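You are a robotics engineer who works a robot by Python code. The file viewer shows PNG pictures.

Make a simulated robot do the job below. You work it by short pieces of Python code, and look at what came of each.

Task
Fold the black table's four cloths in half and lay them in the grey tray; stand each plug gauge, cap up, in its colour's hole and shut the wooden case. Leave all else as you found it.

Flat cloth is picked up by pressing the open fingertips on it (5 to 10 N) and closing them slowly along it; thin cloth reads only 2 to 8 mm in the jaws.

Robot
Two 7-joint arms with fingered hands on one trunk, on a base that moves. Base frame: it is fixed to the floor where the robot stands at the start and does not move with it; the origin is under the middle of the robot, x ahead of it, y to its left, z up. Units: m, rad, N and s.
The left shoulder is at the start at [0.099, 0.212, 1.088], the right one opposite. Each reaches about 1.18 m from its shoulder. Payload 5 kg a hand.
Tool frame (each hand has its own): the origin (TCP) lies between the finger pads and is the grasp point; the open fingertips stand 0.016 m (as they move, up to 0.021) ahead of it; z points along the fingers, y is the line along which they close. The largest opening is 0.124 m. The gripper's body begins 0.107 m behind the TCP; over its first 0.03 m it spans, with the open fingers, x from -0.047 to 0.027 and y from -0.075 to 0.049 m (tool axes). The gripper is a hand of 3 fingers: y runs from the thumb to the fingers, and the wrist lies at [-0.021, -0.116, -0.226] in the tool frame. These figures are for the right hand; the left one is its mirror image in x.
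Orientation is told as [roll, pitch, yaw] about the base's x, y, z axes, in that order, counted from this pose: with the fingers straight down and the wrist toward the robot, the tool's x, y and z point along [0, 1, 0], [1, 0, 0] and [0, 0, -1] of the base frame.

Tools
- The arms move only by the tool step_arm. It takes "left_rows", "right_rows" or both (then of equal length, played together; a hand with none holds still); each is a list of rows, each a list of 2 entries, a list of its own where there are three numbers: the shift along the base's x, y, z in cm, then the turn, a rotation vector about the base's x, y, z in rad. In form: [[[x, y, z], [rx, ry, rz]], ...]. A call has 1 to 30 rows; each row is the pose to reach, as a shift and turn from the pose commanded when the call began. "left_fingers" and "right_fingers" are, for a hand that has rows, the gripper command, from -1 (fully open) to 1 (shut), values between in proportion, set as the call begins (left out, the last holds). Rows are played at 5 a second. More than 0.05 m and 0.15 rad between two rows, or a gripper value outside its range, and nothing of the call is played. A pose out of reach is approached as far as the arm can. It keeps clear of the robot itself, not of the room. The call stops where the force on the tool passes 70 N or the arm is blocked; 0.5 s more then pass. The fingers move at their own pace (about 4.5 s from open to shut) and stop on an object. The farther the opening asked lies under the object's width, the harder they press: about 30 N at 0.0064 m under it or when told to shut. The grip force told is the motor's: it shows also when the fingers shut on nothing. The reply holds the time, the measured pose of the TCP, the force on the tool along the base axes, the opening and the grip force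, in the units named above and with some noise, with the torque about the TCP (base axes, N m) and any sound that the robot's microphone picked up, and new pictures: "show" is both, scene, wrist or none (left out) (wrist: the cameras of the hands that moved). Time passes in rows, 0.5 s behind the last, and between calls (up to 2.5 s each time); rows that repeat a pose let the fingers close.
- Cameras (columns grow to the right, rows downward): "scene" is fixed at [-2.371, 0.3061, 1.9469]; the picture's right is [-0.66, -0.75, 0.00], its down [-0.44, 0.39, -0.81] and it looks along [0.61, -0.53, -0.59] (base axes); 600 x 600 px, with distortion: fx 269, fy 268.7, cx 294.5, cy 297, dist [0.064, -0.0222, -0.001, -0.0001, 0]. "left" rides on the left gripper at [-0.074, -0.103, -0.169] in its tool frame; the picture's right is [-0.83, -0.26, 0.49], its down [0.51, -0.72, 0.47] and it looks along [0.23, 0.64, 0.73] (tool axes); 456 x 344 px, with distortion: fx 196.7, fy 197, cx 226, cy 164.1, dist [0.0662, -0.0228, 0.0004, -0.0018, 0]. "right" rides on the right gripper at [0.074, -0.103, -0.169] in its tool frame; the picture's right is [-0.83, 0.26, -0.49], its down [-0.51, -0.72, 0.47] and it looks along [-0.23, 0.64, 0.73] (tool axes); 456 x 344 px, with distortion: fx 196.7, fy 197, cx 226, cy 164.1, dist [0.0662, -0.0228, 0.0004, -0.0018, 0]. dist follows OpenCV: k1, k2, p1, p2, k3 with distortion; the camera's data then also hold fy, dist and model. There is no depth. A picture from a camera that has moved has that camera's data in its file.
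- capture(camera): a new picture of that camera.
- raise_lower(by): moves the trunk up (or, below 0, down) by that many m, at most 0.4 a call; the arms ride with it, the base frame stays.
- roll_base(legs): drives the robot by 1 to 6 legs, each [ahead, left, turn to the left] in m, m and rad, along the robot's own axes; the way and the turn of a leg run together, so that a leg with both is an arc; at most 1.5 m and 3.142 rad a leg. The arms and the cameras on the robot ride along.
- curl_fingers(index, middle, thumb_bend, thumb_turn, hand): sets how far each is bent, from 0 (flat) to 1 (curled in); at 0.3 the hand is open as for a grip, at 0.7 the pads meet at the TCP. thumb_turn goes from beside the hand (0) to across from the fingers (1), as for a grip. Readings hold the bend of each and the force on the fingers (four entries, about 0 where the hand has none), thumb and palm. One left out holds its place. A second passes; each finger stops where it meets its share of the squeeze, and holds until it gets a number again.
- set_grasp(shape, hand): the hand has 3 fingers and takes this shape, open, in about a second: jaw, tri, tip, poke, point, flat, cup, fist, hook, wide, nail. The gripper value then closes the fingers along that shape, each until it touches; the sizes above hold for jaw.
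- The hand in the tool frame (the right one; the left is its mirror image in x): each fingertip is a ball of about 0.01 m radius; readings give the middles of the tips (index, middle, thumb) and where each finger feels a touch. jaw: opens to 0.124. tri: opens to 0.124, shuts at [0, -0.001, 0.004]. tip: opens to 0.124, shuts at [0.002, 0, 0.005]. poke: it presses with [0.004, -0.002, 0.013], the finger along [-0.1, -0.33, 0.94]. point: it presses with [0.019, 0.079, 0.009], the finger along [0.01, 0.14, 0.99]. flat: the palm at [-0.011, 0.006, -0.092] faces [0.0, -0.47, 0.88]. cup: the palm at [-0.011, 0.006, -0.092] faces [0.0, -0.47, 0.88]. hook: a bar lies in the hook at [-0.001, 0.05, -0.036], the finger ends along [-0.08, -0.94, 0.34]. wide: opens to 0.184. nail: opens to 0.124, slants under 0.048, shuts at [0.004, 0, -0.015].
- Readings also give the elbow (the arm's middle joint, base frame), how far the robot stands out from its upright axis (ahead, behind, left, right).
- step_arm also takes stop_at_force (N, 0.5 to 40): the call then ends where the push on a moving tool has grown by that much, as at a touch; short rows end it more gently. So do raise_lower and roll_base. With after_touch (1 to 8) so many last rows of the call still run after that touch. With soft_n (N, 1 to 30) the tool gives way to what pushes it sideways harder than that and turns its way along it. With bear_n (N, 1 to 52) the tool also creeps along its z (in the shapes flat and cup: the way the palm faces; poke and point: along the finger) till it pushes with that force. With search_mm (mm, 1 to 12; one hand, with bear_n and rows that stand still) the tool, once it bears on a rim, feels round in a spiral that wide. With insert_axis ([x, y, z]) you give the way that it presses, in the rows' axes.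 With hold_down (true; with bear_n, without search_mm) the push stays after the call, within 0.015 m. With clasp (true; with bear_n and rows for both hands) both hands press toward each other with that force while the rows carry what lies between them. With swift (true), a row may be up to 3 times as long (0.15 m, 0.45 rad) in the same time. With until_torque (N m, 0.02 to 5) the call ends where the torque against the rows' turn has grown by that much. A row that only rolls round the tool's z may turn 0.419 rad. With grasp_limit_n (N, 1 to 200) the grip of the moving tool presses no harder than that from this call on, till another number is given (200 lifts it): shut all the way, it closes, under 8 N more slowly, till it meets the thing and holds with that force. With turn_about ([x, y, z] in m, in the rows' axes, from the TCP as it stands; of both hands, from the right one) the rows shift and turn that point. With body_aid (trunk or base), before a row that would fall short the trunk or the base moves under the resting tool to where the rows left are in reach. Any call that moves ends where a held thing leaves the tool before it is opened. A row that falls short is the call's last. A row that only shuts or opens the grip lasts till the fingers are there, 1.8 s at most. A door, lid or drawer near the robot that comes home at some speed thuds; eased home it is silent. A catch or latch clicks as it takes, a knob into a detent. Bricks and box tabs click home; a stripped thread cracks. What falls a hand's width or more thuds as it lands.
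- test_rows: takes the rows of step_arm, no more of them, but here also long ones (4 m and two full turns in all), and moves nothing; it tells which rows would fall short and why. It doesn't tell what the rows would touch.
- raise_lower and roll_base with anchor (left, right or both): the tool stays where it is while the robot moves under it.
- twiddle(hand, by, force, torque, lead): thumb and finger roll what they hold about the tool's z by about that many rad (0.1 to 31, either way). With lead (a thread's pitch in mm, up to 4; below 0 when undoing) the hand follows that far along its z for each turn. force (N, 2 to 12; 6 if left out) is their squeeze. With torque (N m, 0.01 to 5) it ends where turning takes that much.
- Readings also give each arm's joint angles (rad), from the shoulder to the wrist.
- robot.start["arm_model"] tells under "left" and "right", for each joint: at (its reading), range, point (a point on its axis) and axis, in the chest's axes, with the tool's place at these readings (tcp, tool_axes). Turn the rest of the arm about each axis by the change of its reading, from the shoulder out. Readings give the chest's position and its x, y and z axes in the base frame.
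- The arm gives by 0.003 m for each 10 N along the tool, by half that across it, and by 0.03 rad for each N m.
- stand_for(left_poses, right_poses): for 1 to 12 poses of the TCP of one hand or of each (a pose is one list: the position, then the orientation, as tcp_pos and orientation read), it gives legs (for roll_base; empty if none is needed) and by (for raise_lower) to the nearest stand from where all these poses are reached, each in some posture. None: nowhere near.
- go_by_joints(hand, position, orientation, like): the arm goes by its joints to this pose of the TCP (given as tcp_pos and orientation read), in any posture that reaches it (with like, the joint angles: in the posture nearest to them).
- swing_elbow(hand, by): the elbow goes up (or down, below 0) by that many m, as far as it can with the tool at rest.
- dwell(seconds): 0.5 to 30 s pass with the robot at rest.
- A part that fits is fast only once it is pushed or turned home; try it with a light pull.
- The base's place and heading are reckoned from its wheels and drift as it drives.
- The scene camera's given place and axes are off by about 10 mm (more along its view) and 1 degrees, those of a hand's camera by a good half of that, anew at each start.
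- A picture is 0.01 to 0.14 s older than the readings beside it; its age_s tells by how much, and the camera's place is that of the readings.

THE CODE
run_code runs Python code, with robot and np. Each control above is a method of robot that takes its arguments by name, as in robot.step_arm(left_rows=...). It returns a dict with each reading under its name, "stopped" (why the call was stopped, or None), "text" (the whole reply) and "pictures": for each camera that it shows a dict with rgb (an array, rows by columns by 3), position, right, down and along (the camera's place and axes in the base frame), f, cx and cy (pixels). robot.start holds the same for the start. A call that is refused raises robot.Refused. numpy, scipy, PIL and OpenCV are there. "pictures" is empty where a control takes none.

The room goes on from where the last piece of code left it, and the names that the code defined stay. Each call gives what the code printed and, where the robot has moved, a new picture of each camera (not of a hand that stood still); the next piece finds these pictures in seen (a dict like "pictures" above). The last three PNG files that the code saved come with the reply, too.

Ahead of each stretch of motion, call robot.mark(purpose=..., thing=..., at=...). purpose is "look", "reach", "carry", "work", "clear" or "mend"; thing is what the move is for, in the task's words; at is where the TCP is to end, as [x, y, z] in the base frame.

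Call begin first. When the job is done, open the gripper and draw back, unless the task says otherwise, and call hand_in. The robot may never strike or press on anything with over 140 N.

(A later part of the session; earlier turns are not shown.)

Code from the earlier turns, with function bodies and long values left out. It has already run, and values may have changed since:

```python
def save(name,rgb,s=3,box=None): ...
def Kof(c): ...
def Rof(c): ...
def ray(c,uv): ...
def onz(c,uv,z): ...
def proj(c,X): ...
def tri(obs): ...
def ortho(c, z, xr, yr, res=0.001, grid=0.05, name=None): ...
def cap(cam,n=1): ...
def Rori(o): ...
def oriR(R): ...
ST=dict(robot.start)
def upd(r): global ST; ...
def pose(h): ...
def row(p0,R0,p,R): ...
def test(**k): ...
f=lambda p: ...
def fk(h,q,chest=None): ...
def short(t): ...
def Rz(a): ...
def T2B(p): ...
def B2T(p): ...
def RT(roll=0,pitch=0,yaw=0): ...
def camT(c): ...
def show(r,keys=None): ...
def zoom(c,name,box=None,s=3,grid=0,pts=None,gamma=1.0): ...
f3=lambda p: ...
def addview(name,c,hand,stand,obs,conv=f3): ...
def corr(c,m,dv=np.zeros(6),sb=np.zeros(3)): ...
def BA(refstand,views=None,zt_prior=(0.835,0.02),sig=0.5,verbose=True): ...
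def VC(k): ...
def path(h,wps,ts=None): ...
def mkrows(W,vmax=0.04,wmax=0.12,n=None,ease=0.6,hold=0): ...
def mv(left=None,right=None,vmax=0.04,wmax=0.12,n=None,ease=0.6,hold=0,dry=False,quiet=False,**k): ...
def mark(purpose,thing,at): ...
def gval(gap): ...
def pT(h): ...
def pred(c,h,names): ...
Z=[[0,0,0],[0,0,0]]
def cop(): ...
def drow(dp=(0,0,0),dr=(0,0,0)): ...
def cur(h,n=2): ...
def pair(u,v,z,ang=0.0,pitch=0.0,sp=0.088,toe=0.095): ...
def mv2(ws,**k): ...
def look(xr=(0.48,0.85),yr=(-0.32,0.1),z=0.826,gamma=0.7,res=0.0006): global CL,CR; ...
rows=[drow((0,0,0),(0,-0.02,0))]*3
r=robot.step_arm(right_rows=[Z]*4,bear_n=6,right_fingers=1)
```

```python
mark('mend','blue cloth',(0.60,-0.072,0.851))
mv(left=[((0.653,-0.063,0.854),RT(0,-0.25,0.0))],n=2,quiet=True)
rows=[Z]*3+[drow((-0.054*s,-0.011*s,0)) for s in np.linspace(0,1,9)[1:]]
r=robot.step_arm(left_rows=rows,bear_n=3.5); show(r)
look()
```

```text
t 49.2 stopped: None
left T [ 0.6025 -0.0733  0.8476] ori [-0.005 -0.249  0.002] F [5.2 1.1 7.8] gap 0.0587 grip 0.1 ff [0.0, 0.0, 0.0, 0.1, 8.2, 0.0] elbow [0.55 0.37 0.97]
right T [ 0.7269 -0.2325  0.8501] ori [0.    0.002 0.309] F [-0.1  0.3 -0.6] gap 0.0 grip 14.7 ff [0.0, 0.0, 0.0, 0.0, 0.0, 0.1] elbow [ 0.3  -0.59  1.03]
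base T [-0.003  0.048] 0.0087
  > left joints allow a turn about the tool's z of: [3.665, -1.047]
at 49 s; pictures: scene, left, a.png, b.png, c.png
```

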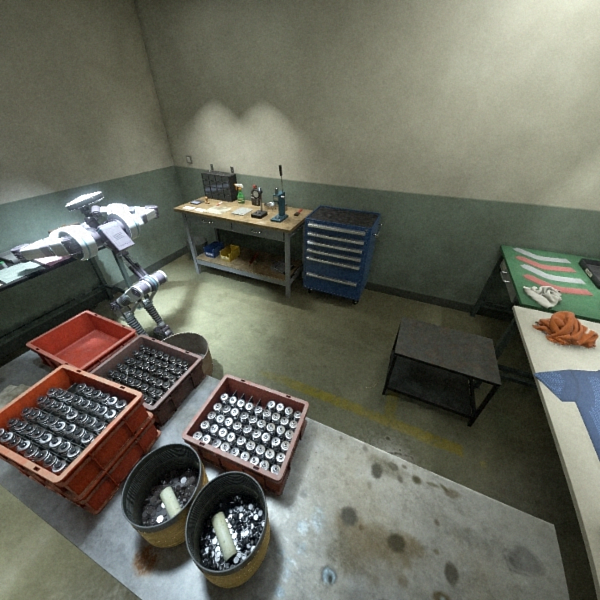

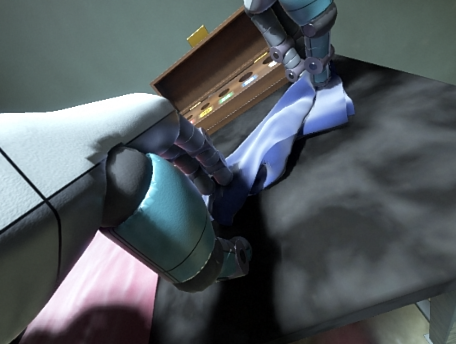

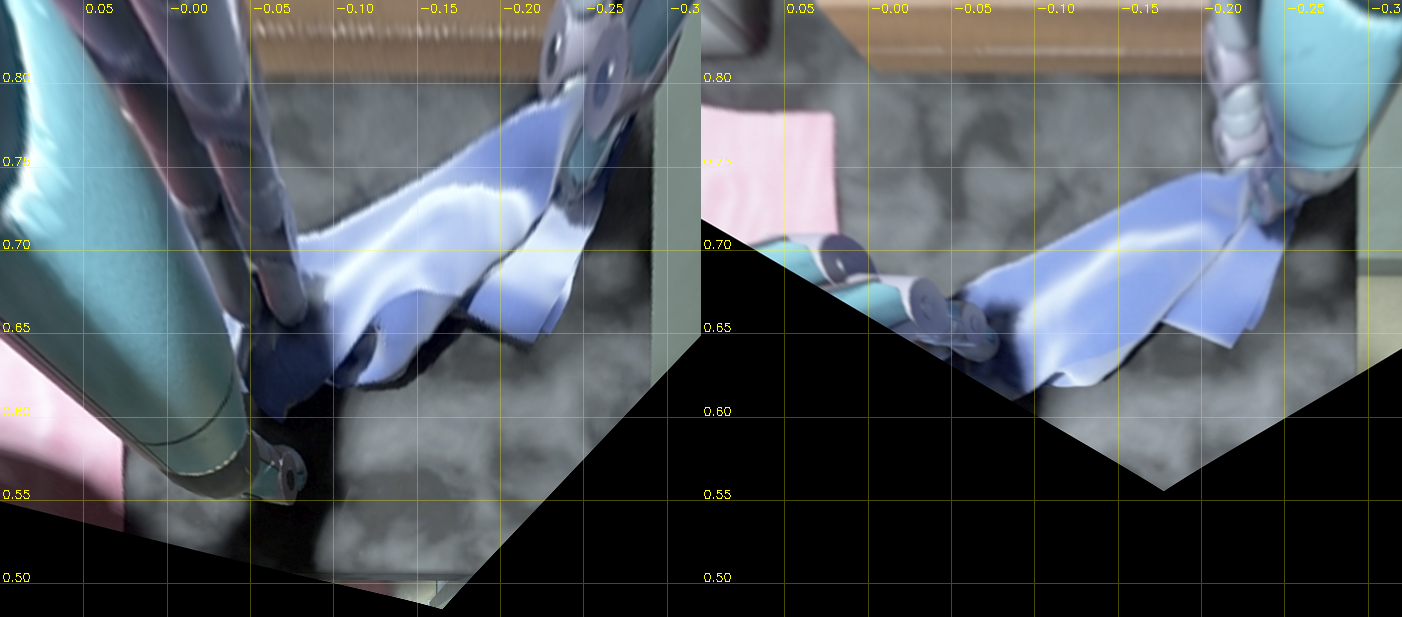

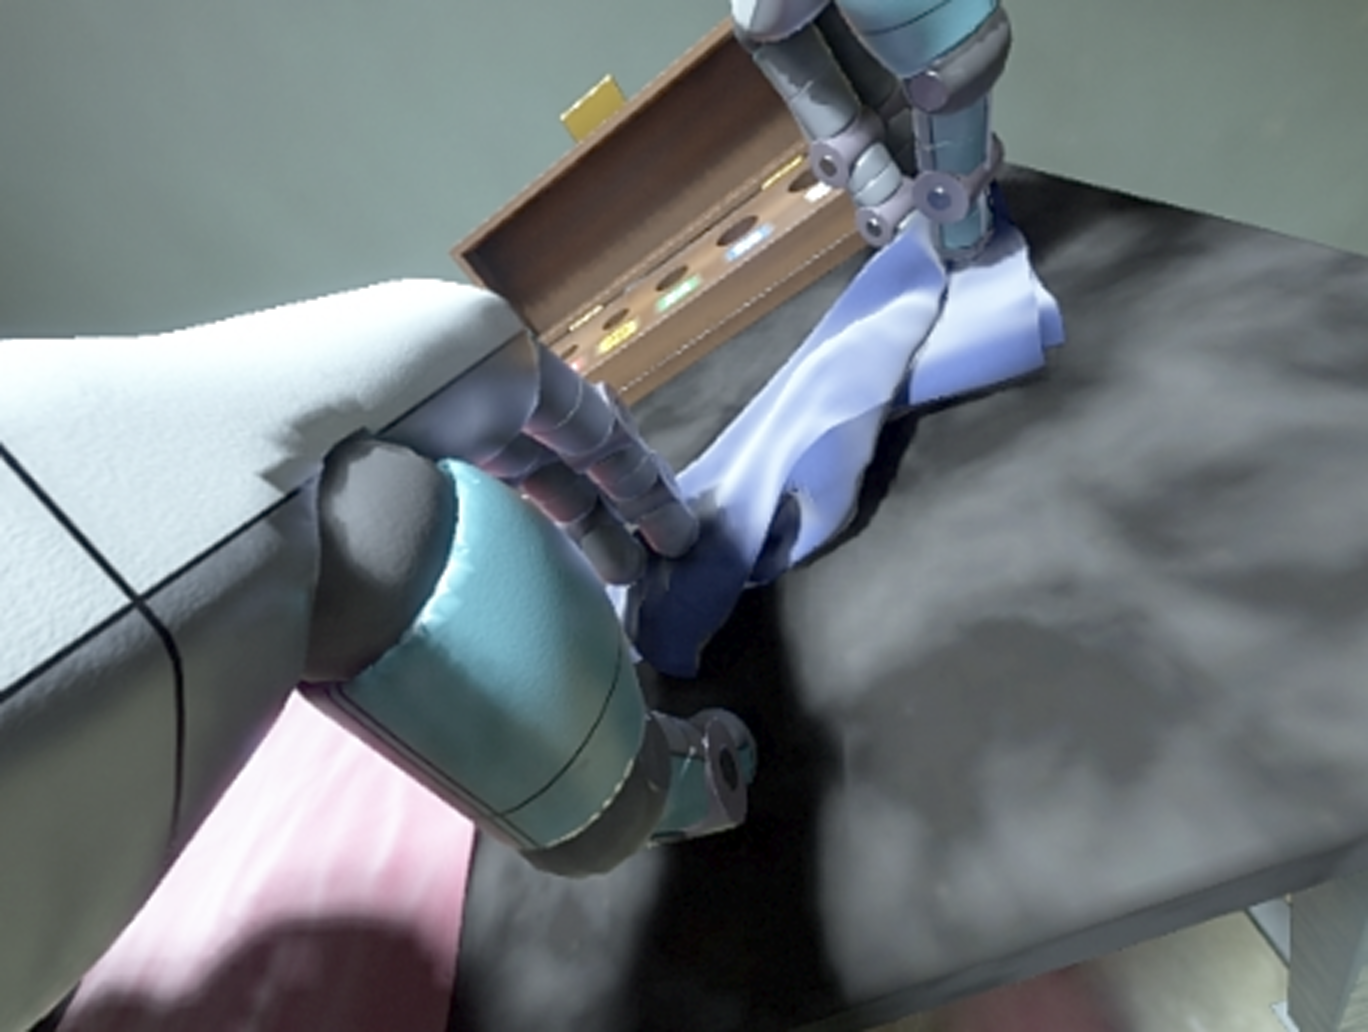

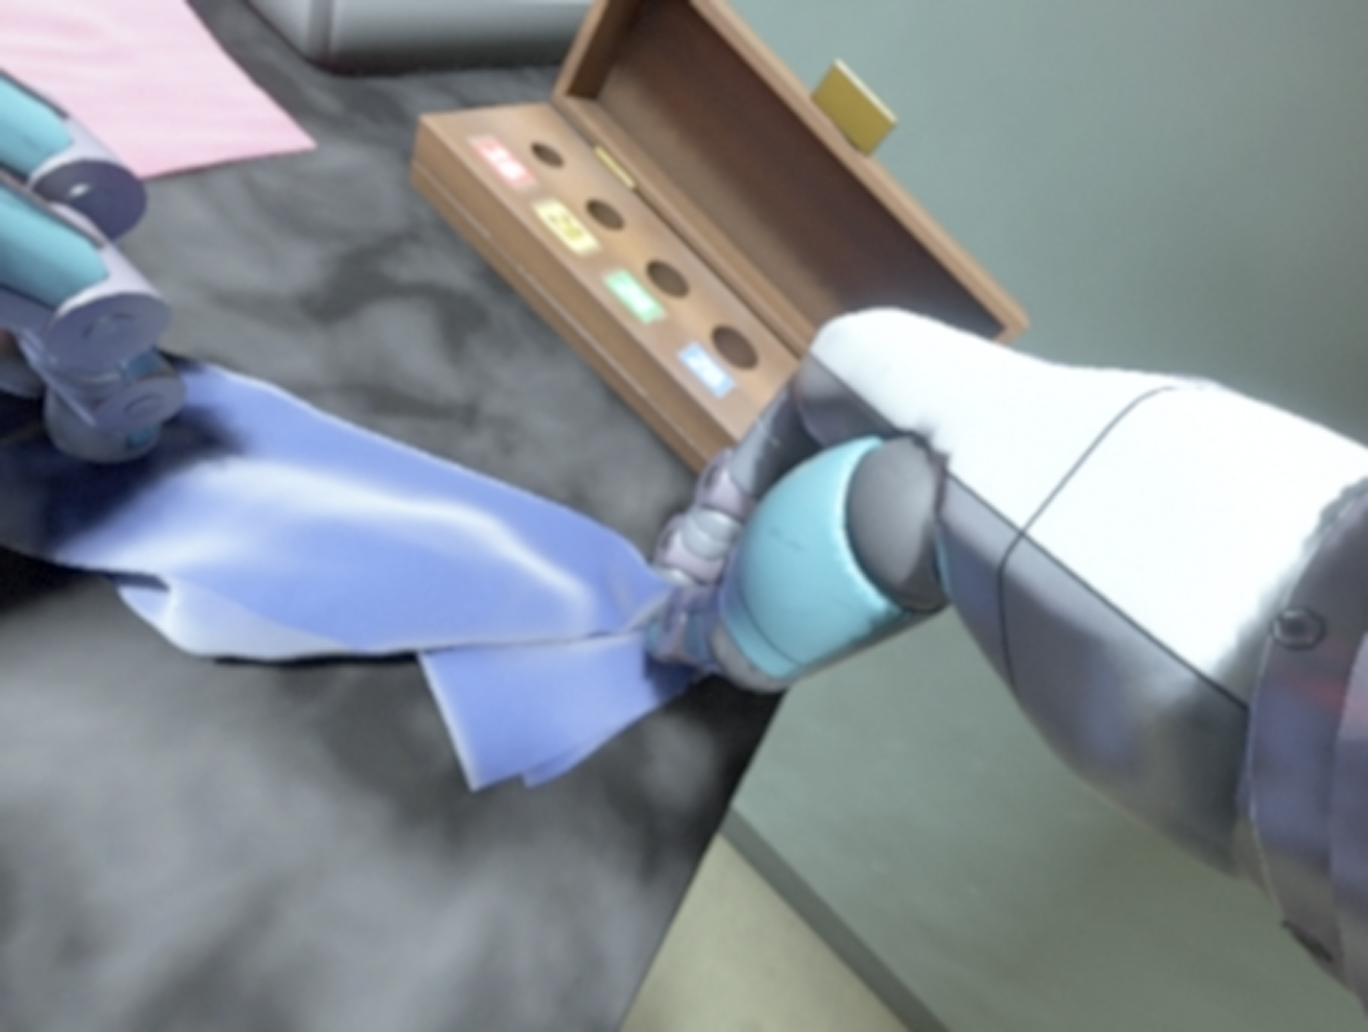

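```python
mark('mend','blue cloth',(0.545,-0.085,0.845))
mv(left=[((0.598,-0.075,0.853),RT(0,-0.1,0.05)),((0.592,-0.078,0.849),RT(0,0.08,0.1))],n=5,quiet=True)
r=robot.step_arm(left_rows=[Z]*5,bear_n=4); show(r); print(ST['left_touch'])
rows=[drow((-0.046*s,-0.008*s,0)) for s in np.linspace(0,1,9)[1:]]
r=robot.step_arm(left_rows=rows,bear_n=4); show(r)
look()
```

```text
t 52.2 stopped: None
left T [ 0.5912 -0.0792  0.8441] ori [0.002 0.073 0.097] F [0.1 0.4 5.5] gap 0.0598 grip 0.0 ff [0.0, 0.0, 0.0, 0.0, 0.1, 0.0] elbow [0.56 0.37 1.05]
right T [ 0.7267 -0.2326  0.8502] ori [0.    0.002 0.309] F [-0.   0.2  0. ] gap 0.0 grip 14.9 ff [0.0, 0.0, 0.1, 0.0, 0.0, 0.1] elbow [ 0.3  -0.59  1.03]
base T [-0.003  0.048] 0.0087
  > left joints allow a turn about the tool's z of: [4.189, -1.047]
[None, None, [-0.0039, -0.0419, 0.015]]
t 54.4 stopped: None
left T [ 0.5461 -0.086   0.8427] ori [0.002 0.07  0.098] F [4.1 1.  4.8] gap 0.0626 grip 0.0 ff [0.0, 0.0, 0.0, 0.0, 0.0, 0.0] elbow [0.56 0.35 1.04]
right T [ 0.7269 -0.2324  0.8501] ori [0.    0.002 0.309] F [ 0.1  0.6 -0.1] gap 0.0 grip 15.2 ff [0.0, 0.0, 0.1, 0.1, 0.1, 0.0] elbow [ 0.3  -0.59  1.03]
base T [-0.003  0.048] 0.0087
  > left joints allow a turn about the tool's z of: [3.665, -1.047]
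at 54 s; pictures: scene, left, a.png, b.png, c.png
```

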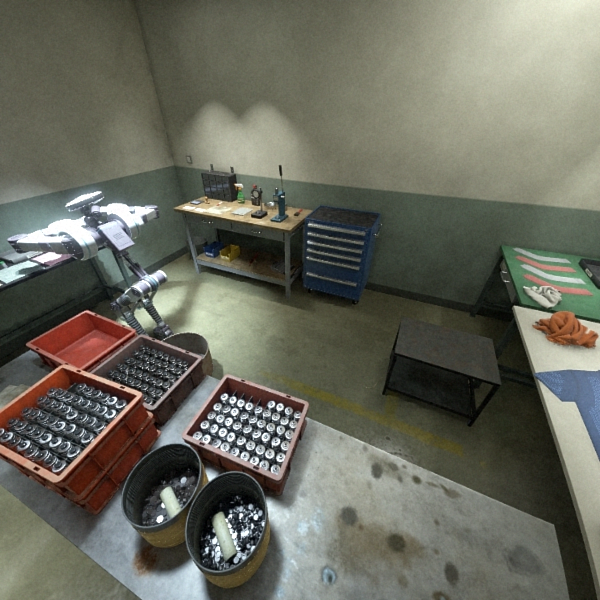

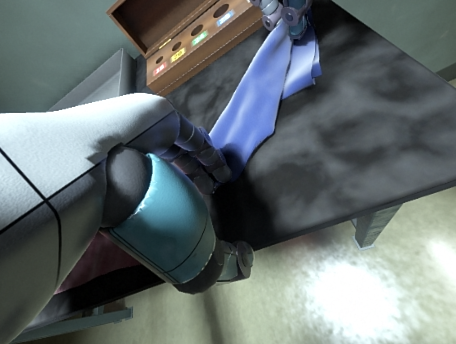

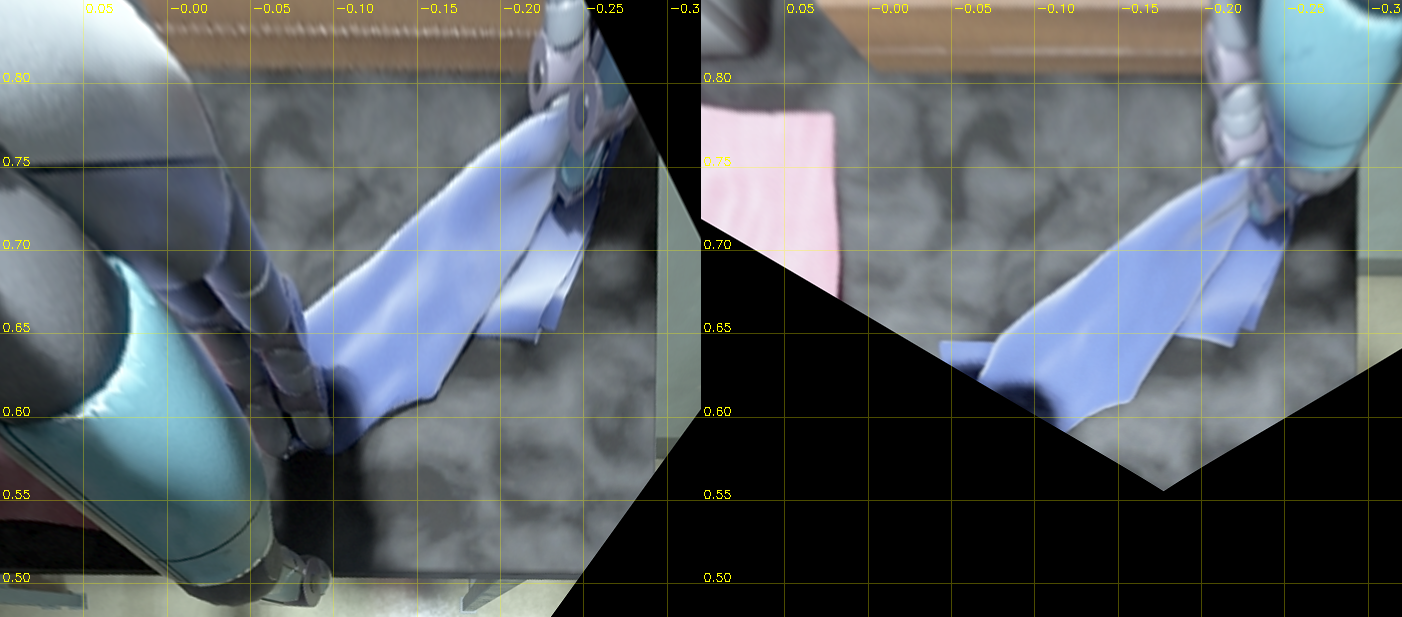

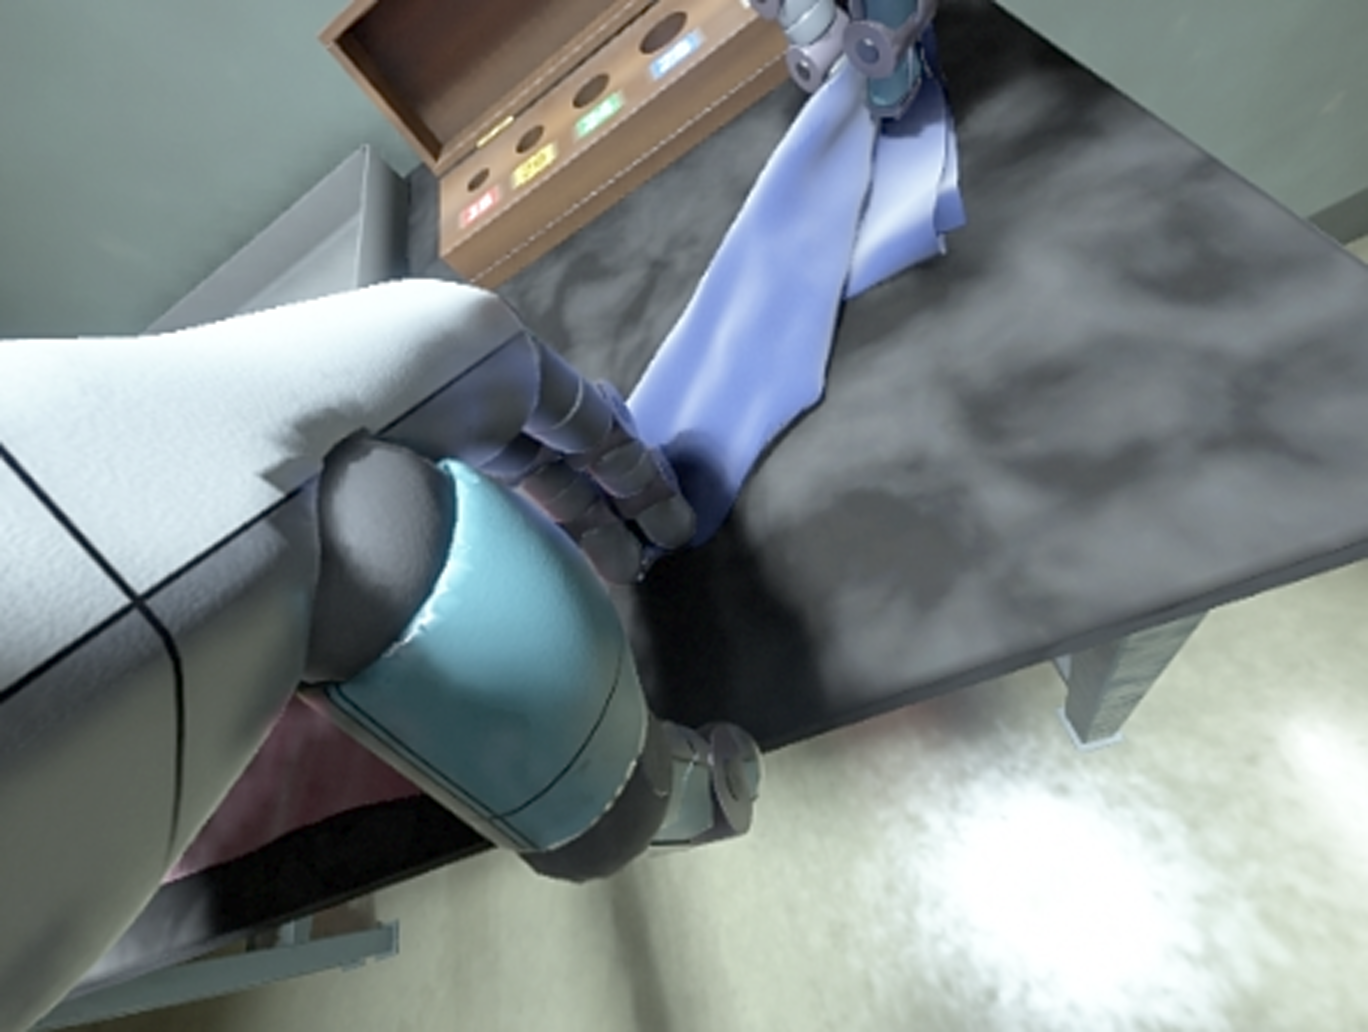

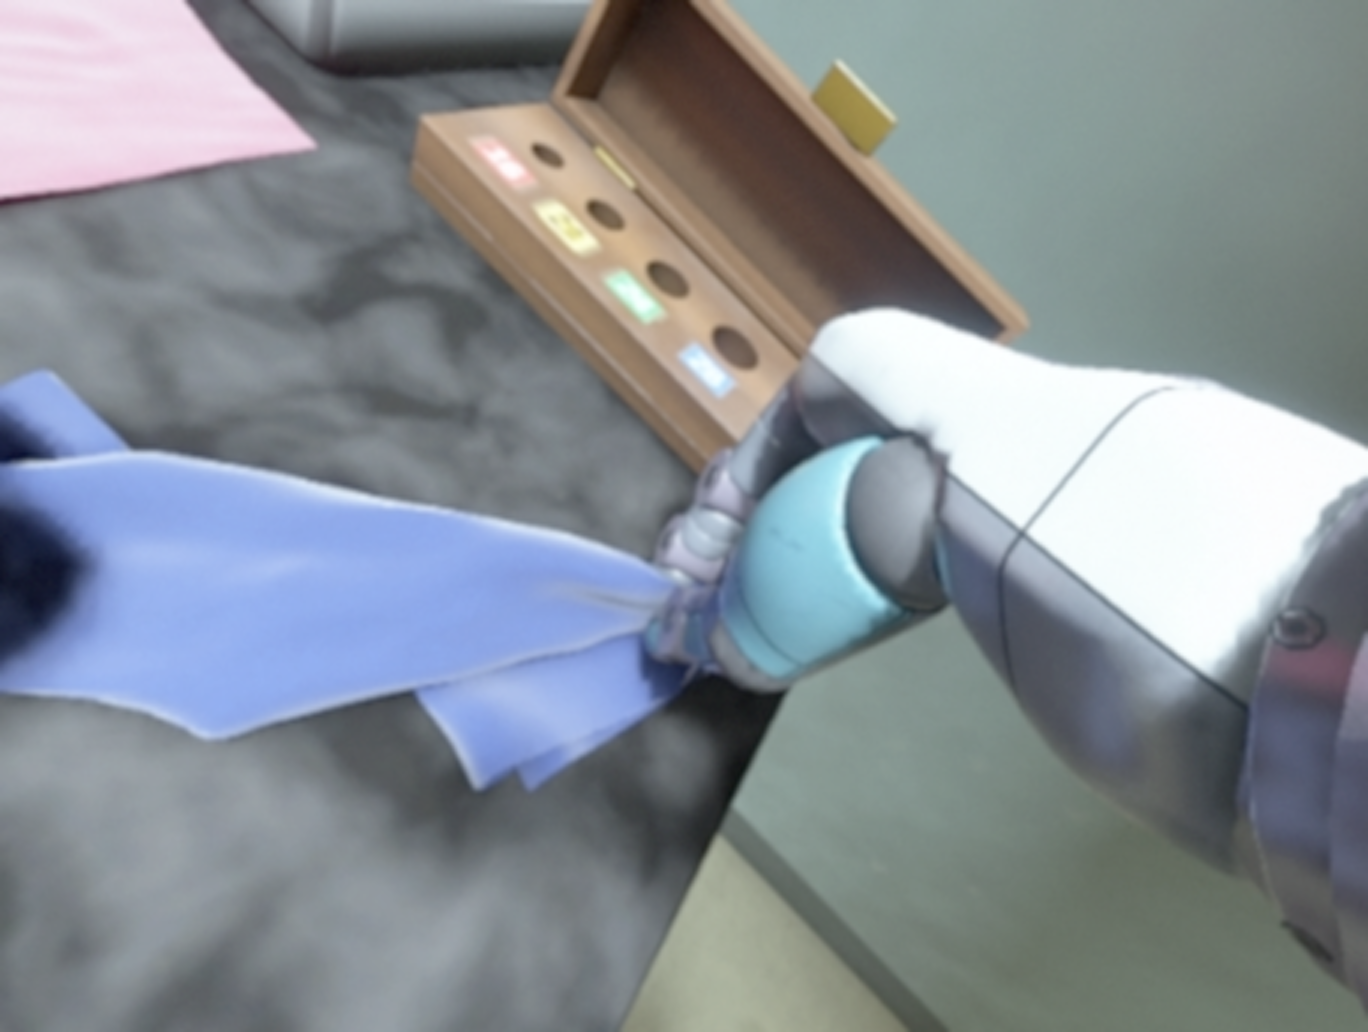

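```python
mark('mend','blue cloth',(0.59,-0.06,0.90))
mv(left=[((0.55,-0.083,0.865),RT(0,0.05,0.05)),((0.585,-0.045,0.915),RT(0,0.0,-0.15))],vmax=0.02)
look()
```

```text
t 56.4 stopped: None
left T [ 0.5838 -0.0462  0.9125] ori [ 0.003  0.007 -0.151] F [0.3 0.1 0.2] gap 0.0598 grip 0.1 ff [0.1, 0.0, 0.0, 0.1, 0.0, 0.0] elbow [0.54 0.43 1.13]
right T [ 0.7269 -0.233   0.8499] ori [0.002 0.002 0.309] F [ 0.2  0.1 -0.2] gap 0.0 grip 15.1 ff [0.0, 0.0, 0.0, 0.1, 0.0, 0.0] elbow [ 0.3  -0.59  1.03]
base T [-0.003  0.048] 0.0087
  > left joints allow a turn about the tool's z of: [4.363, -1.745]
at 56 s; pictures: scene, left, a.png, b.png, c.png
```

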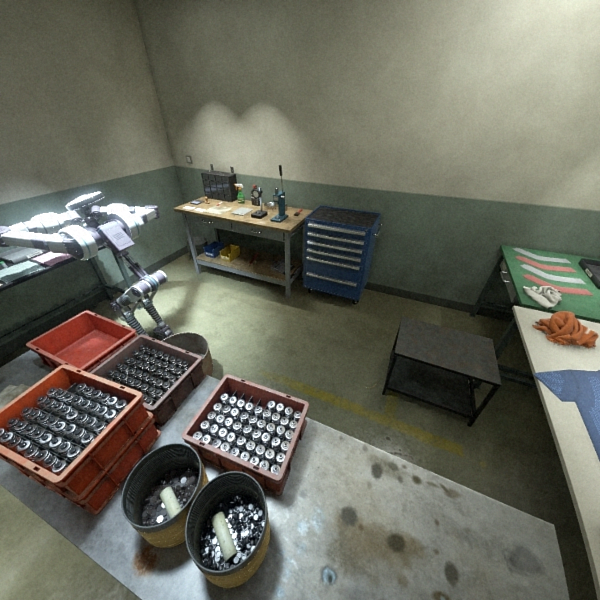

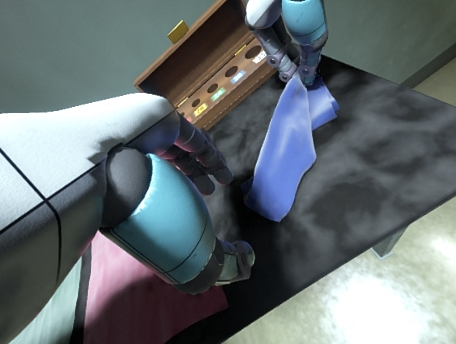

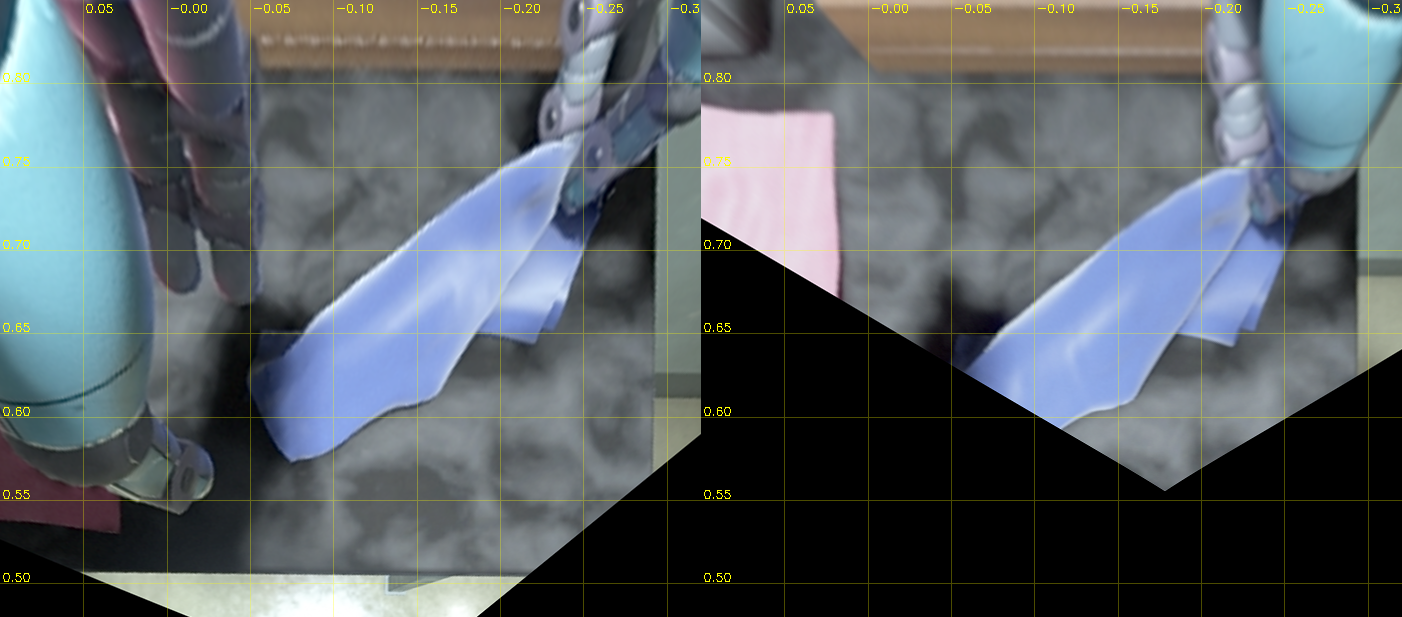

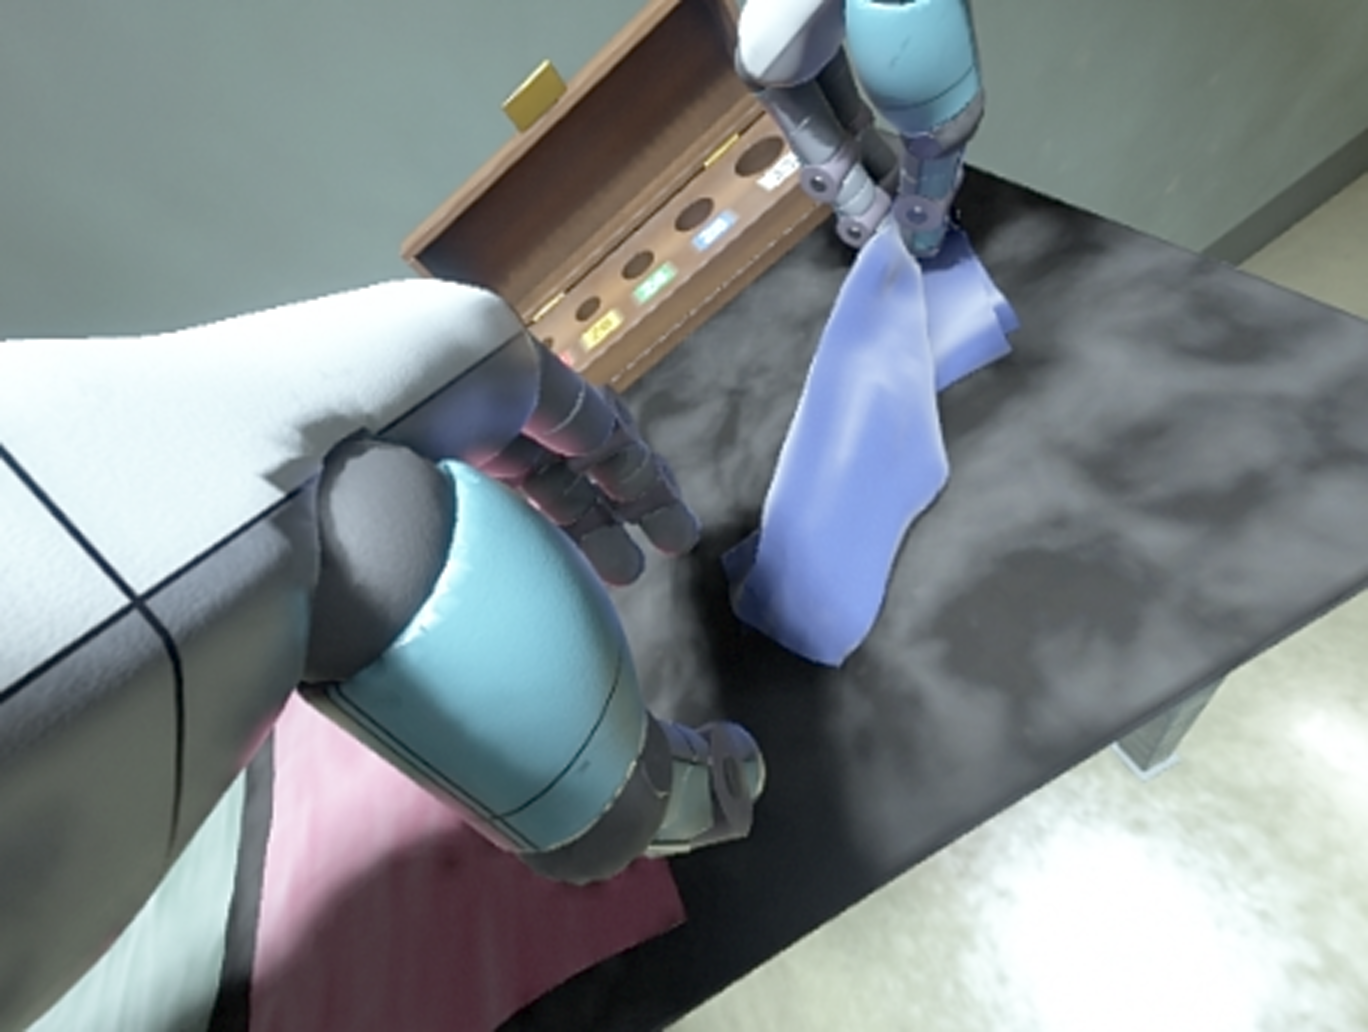

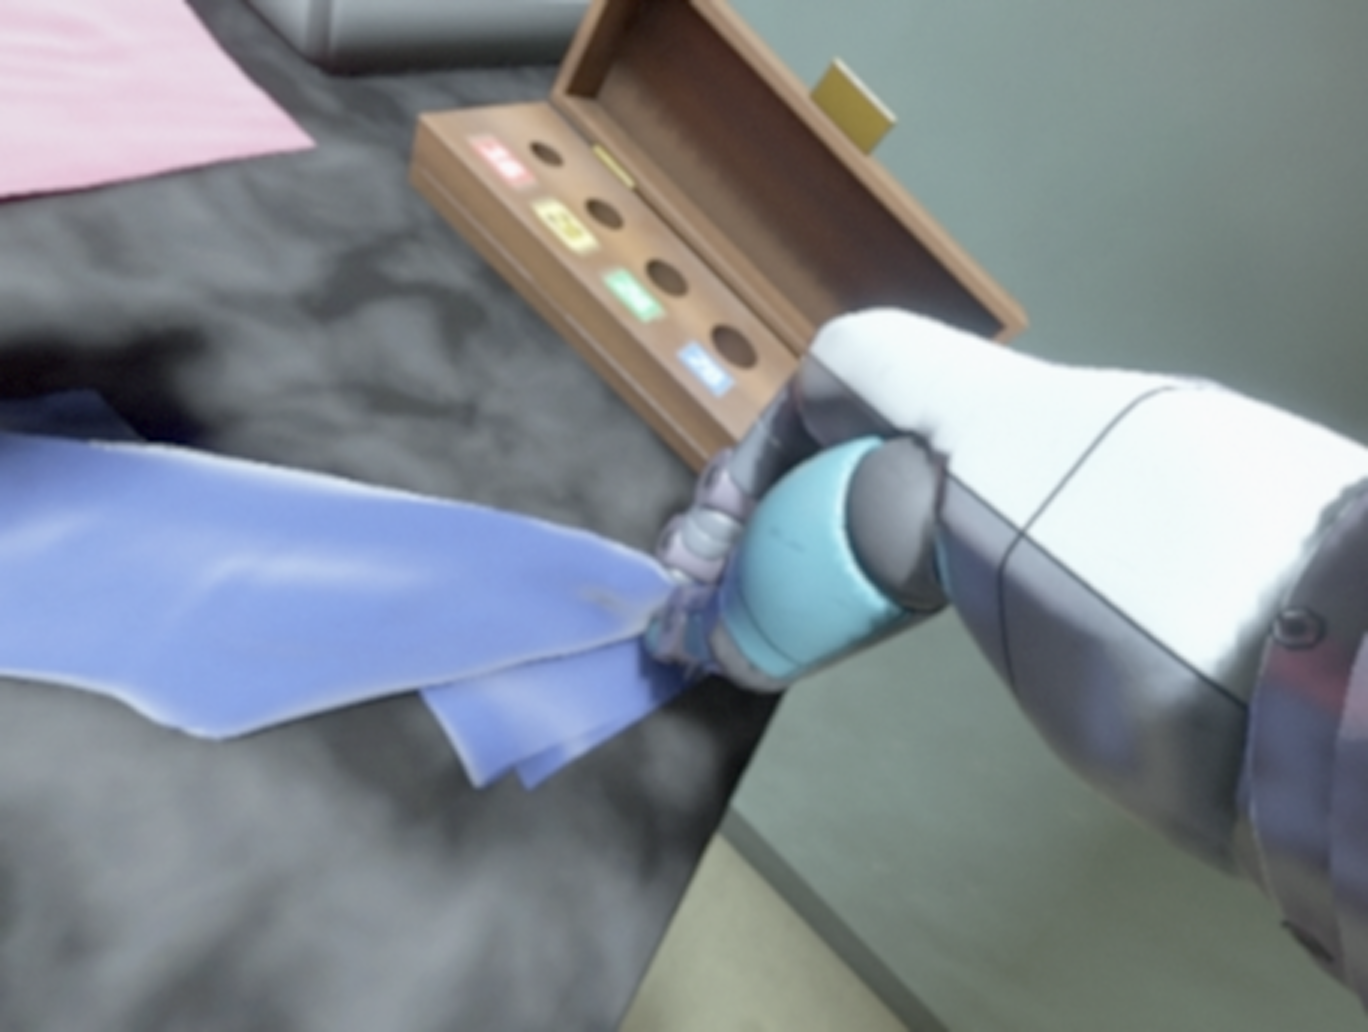

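```python
mark('mend','blue cloth',(0.68,-0.16,1.15))
mv(right=[((0.70,-0.2,0.98),RT(0,0,0.25)),((0.68,-0.16,1.16),RT(0,0,0.1))],left=[((0.62,-0.02,0.92),RT(-0.4,0,-0.1)),((0.66,-0.03,0.92),RT(-0.85,0,0))],vmax=0.03)
look()
```

```text
t 60.0 stopped: None
left T [ 0.6598 -0.0296  0.9207] ori [-0.855  0.    -0.002] F [ 0.   0.3 -0.4] gap 0.0598 grip 0.0 ff [0.0, 0.1, 0.1, 0.0, 0.0, 0.0] elbow [0.44 0.58 0.98]
right T [ 0.68   -0.1598  1.1601] ori [0.    0.002 0.1  ] F [-0.2  0.3 -0.3] gap 0.0 grip 15.2 ff [0.0, 0.0, 0.0, 0.0, 0.0, 0.0] elbow [ 0.4  -0.53  1.15]
base T [-0.003  0.048] 0.0087
  > left joints allow a turn about the tool's z of: [6.283, -1.571]
  > right joints allow a turn about the tool's z of: [1.222, -2.793]
at 60 s; pictures: scene, right, left, a.png, b.png, c.png
```

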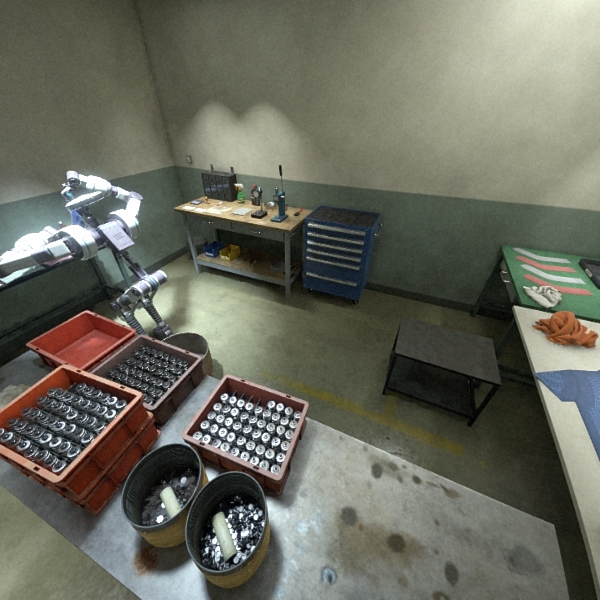

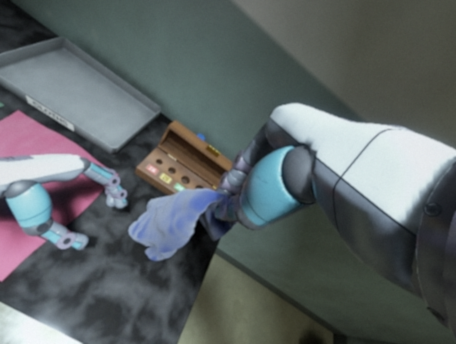

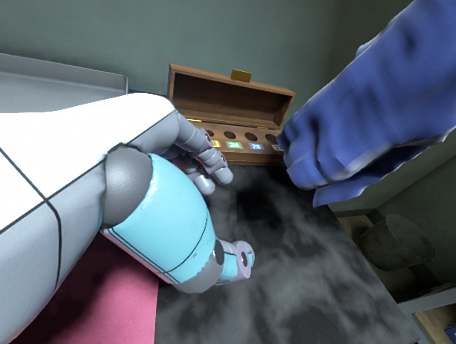

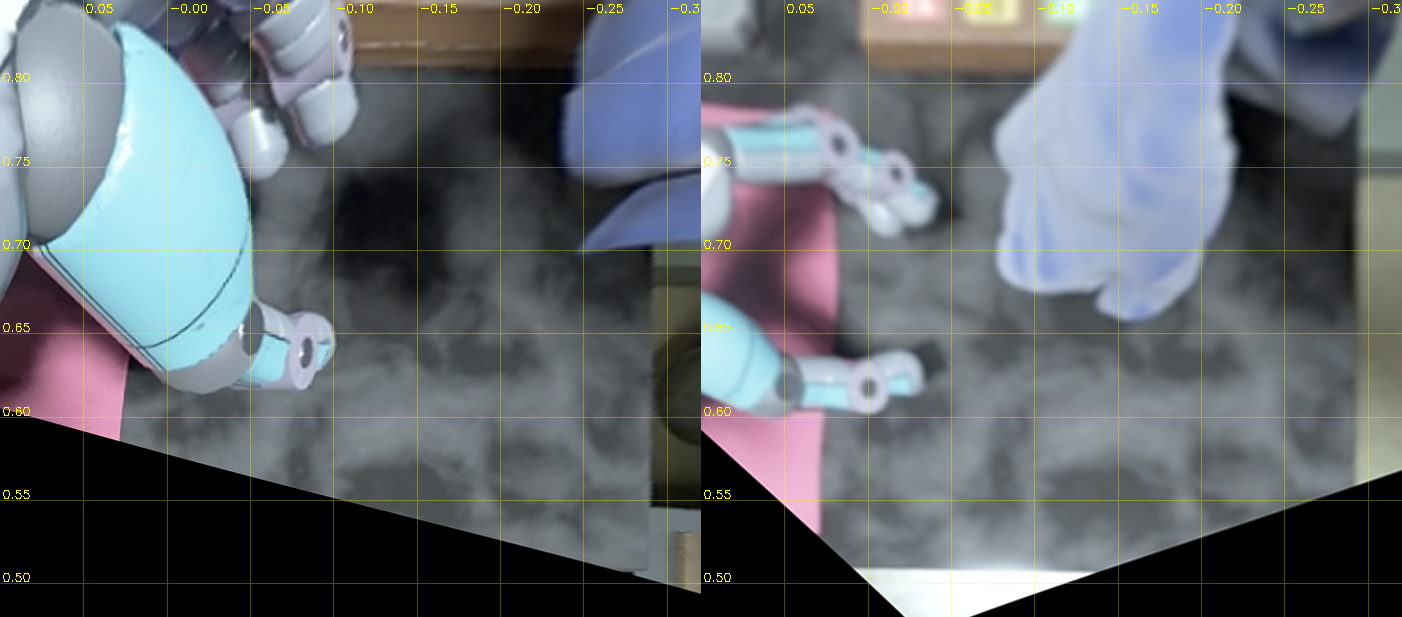

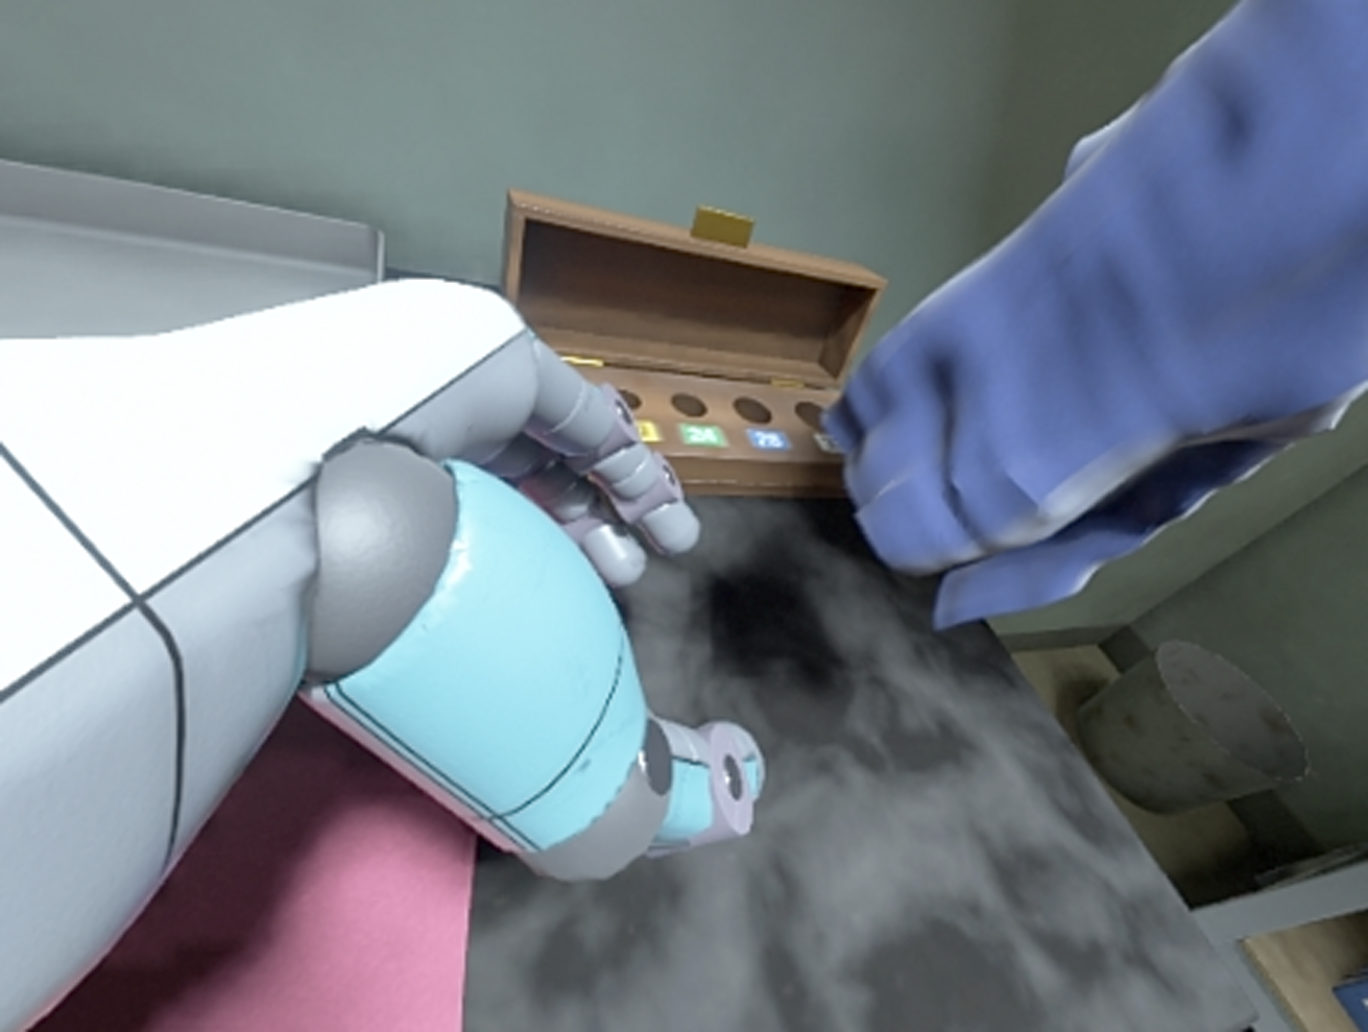

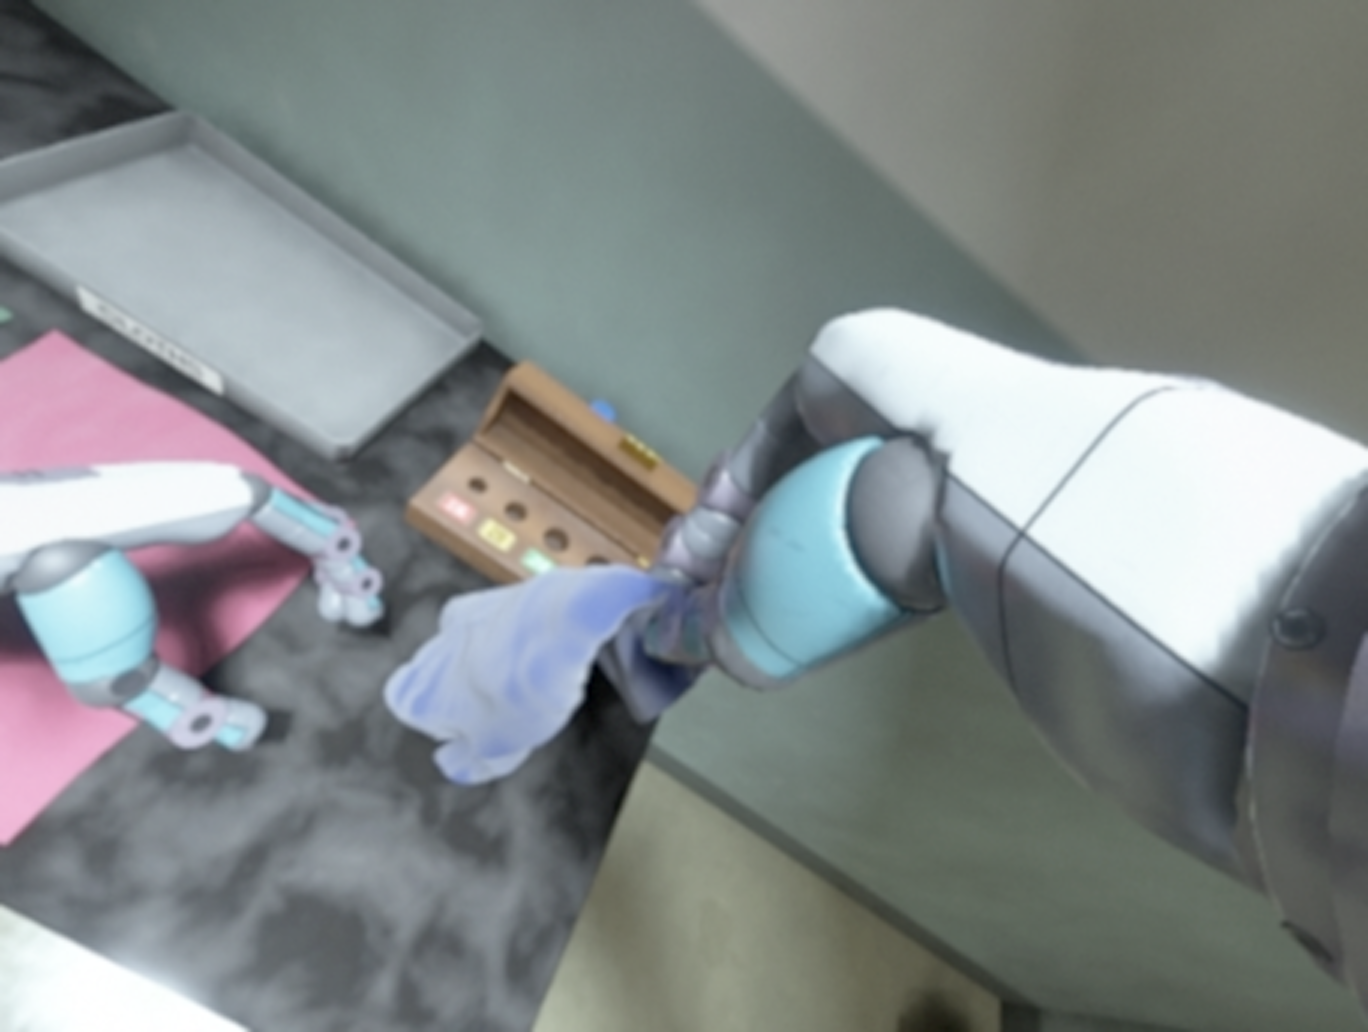

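```python
RB=CR
CL=cur('left',3); CR=cur('right',3)
zoom(CL,'a.png',(250,60,456,240),6,grid=10,gamma=0.7); zoom(CR,'b.png',(110,160,250,280),8,grid=10)
print(tri([(CL,f3((935,628))),(CR,f3((438,765)))]))
for z in(0.87,0.88): print(onz(RB,f3((603,410)),z))
```

```text
(array([ 0.64485604, -0.13454948,  0.9234415 ]), [0.0028148637424350934, 0.002814863742435017])
[ 1.01964903 -0.08383408  0.87      ]
[ 1.00987108 -0.0840657   0.88      ]
at 62 s; pictures: a.png, b.png
```

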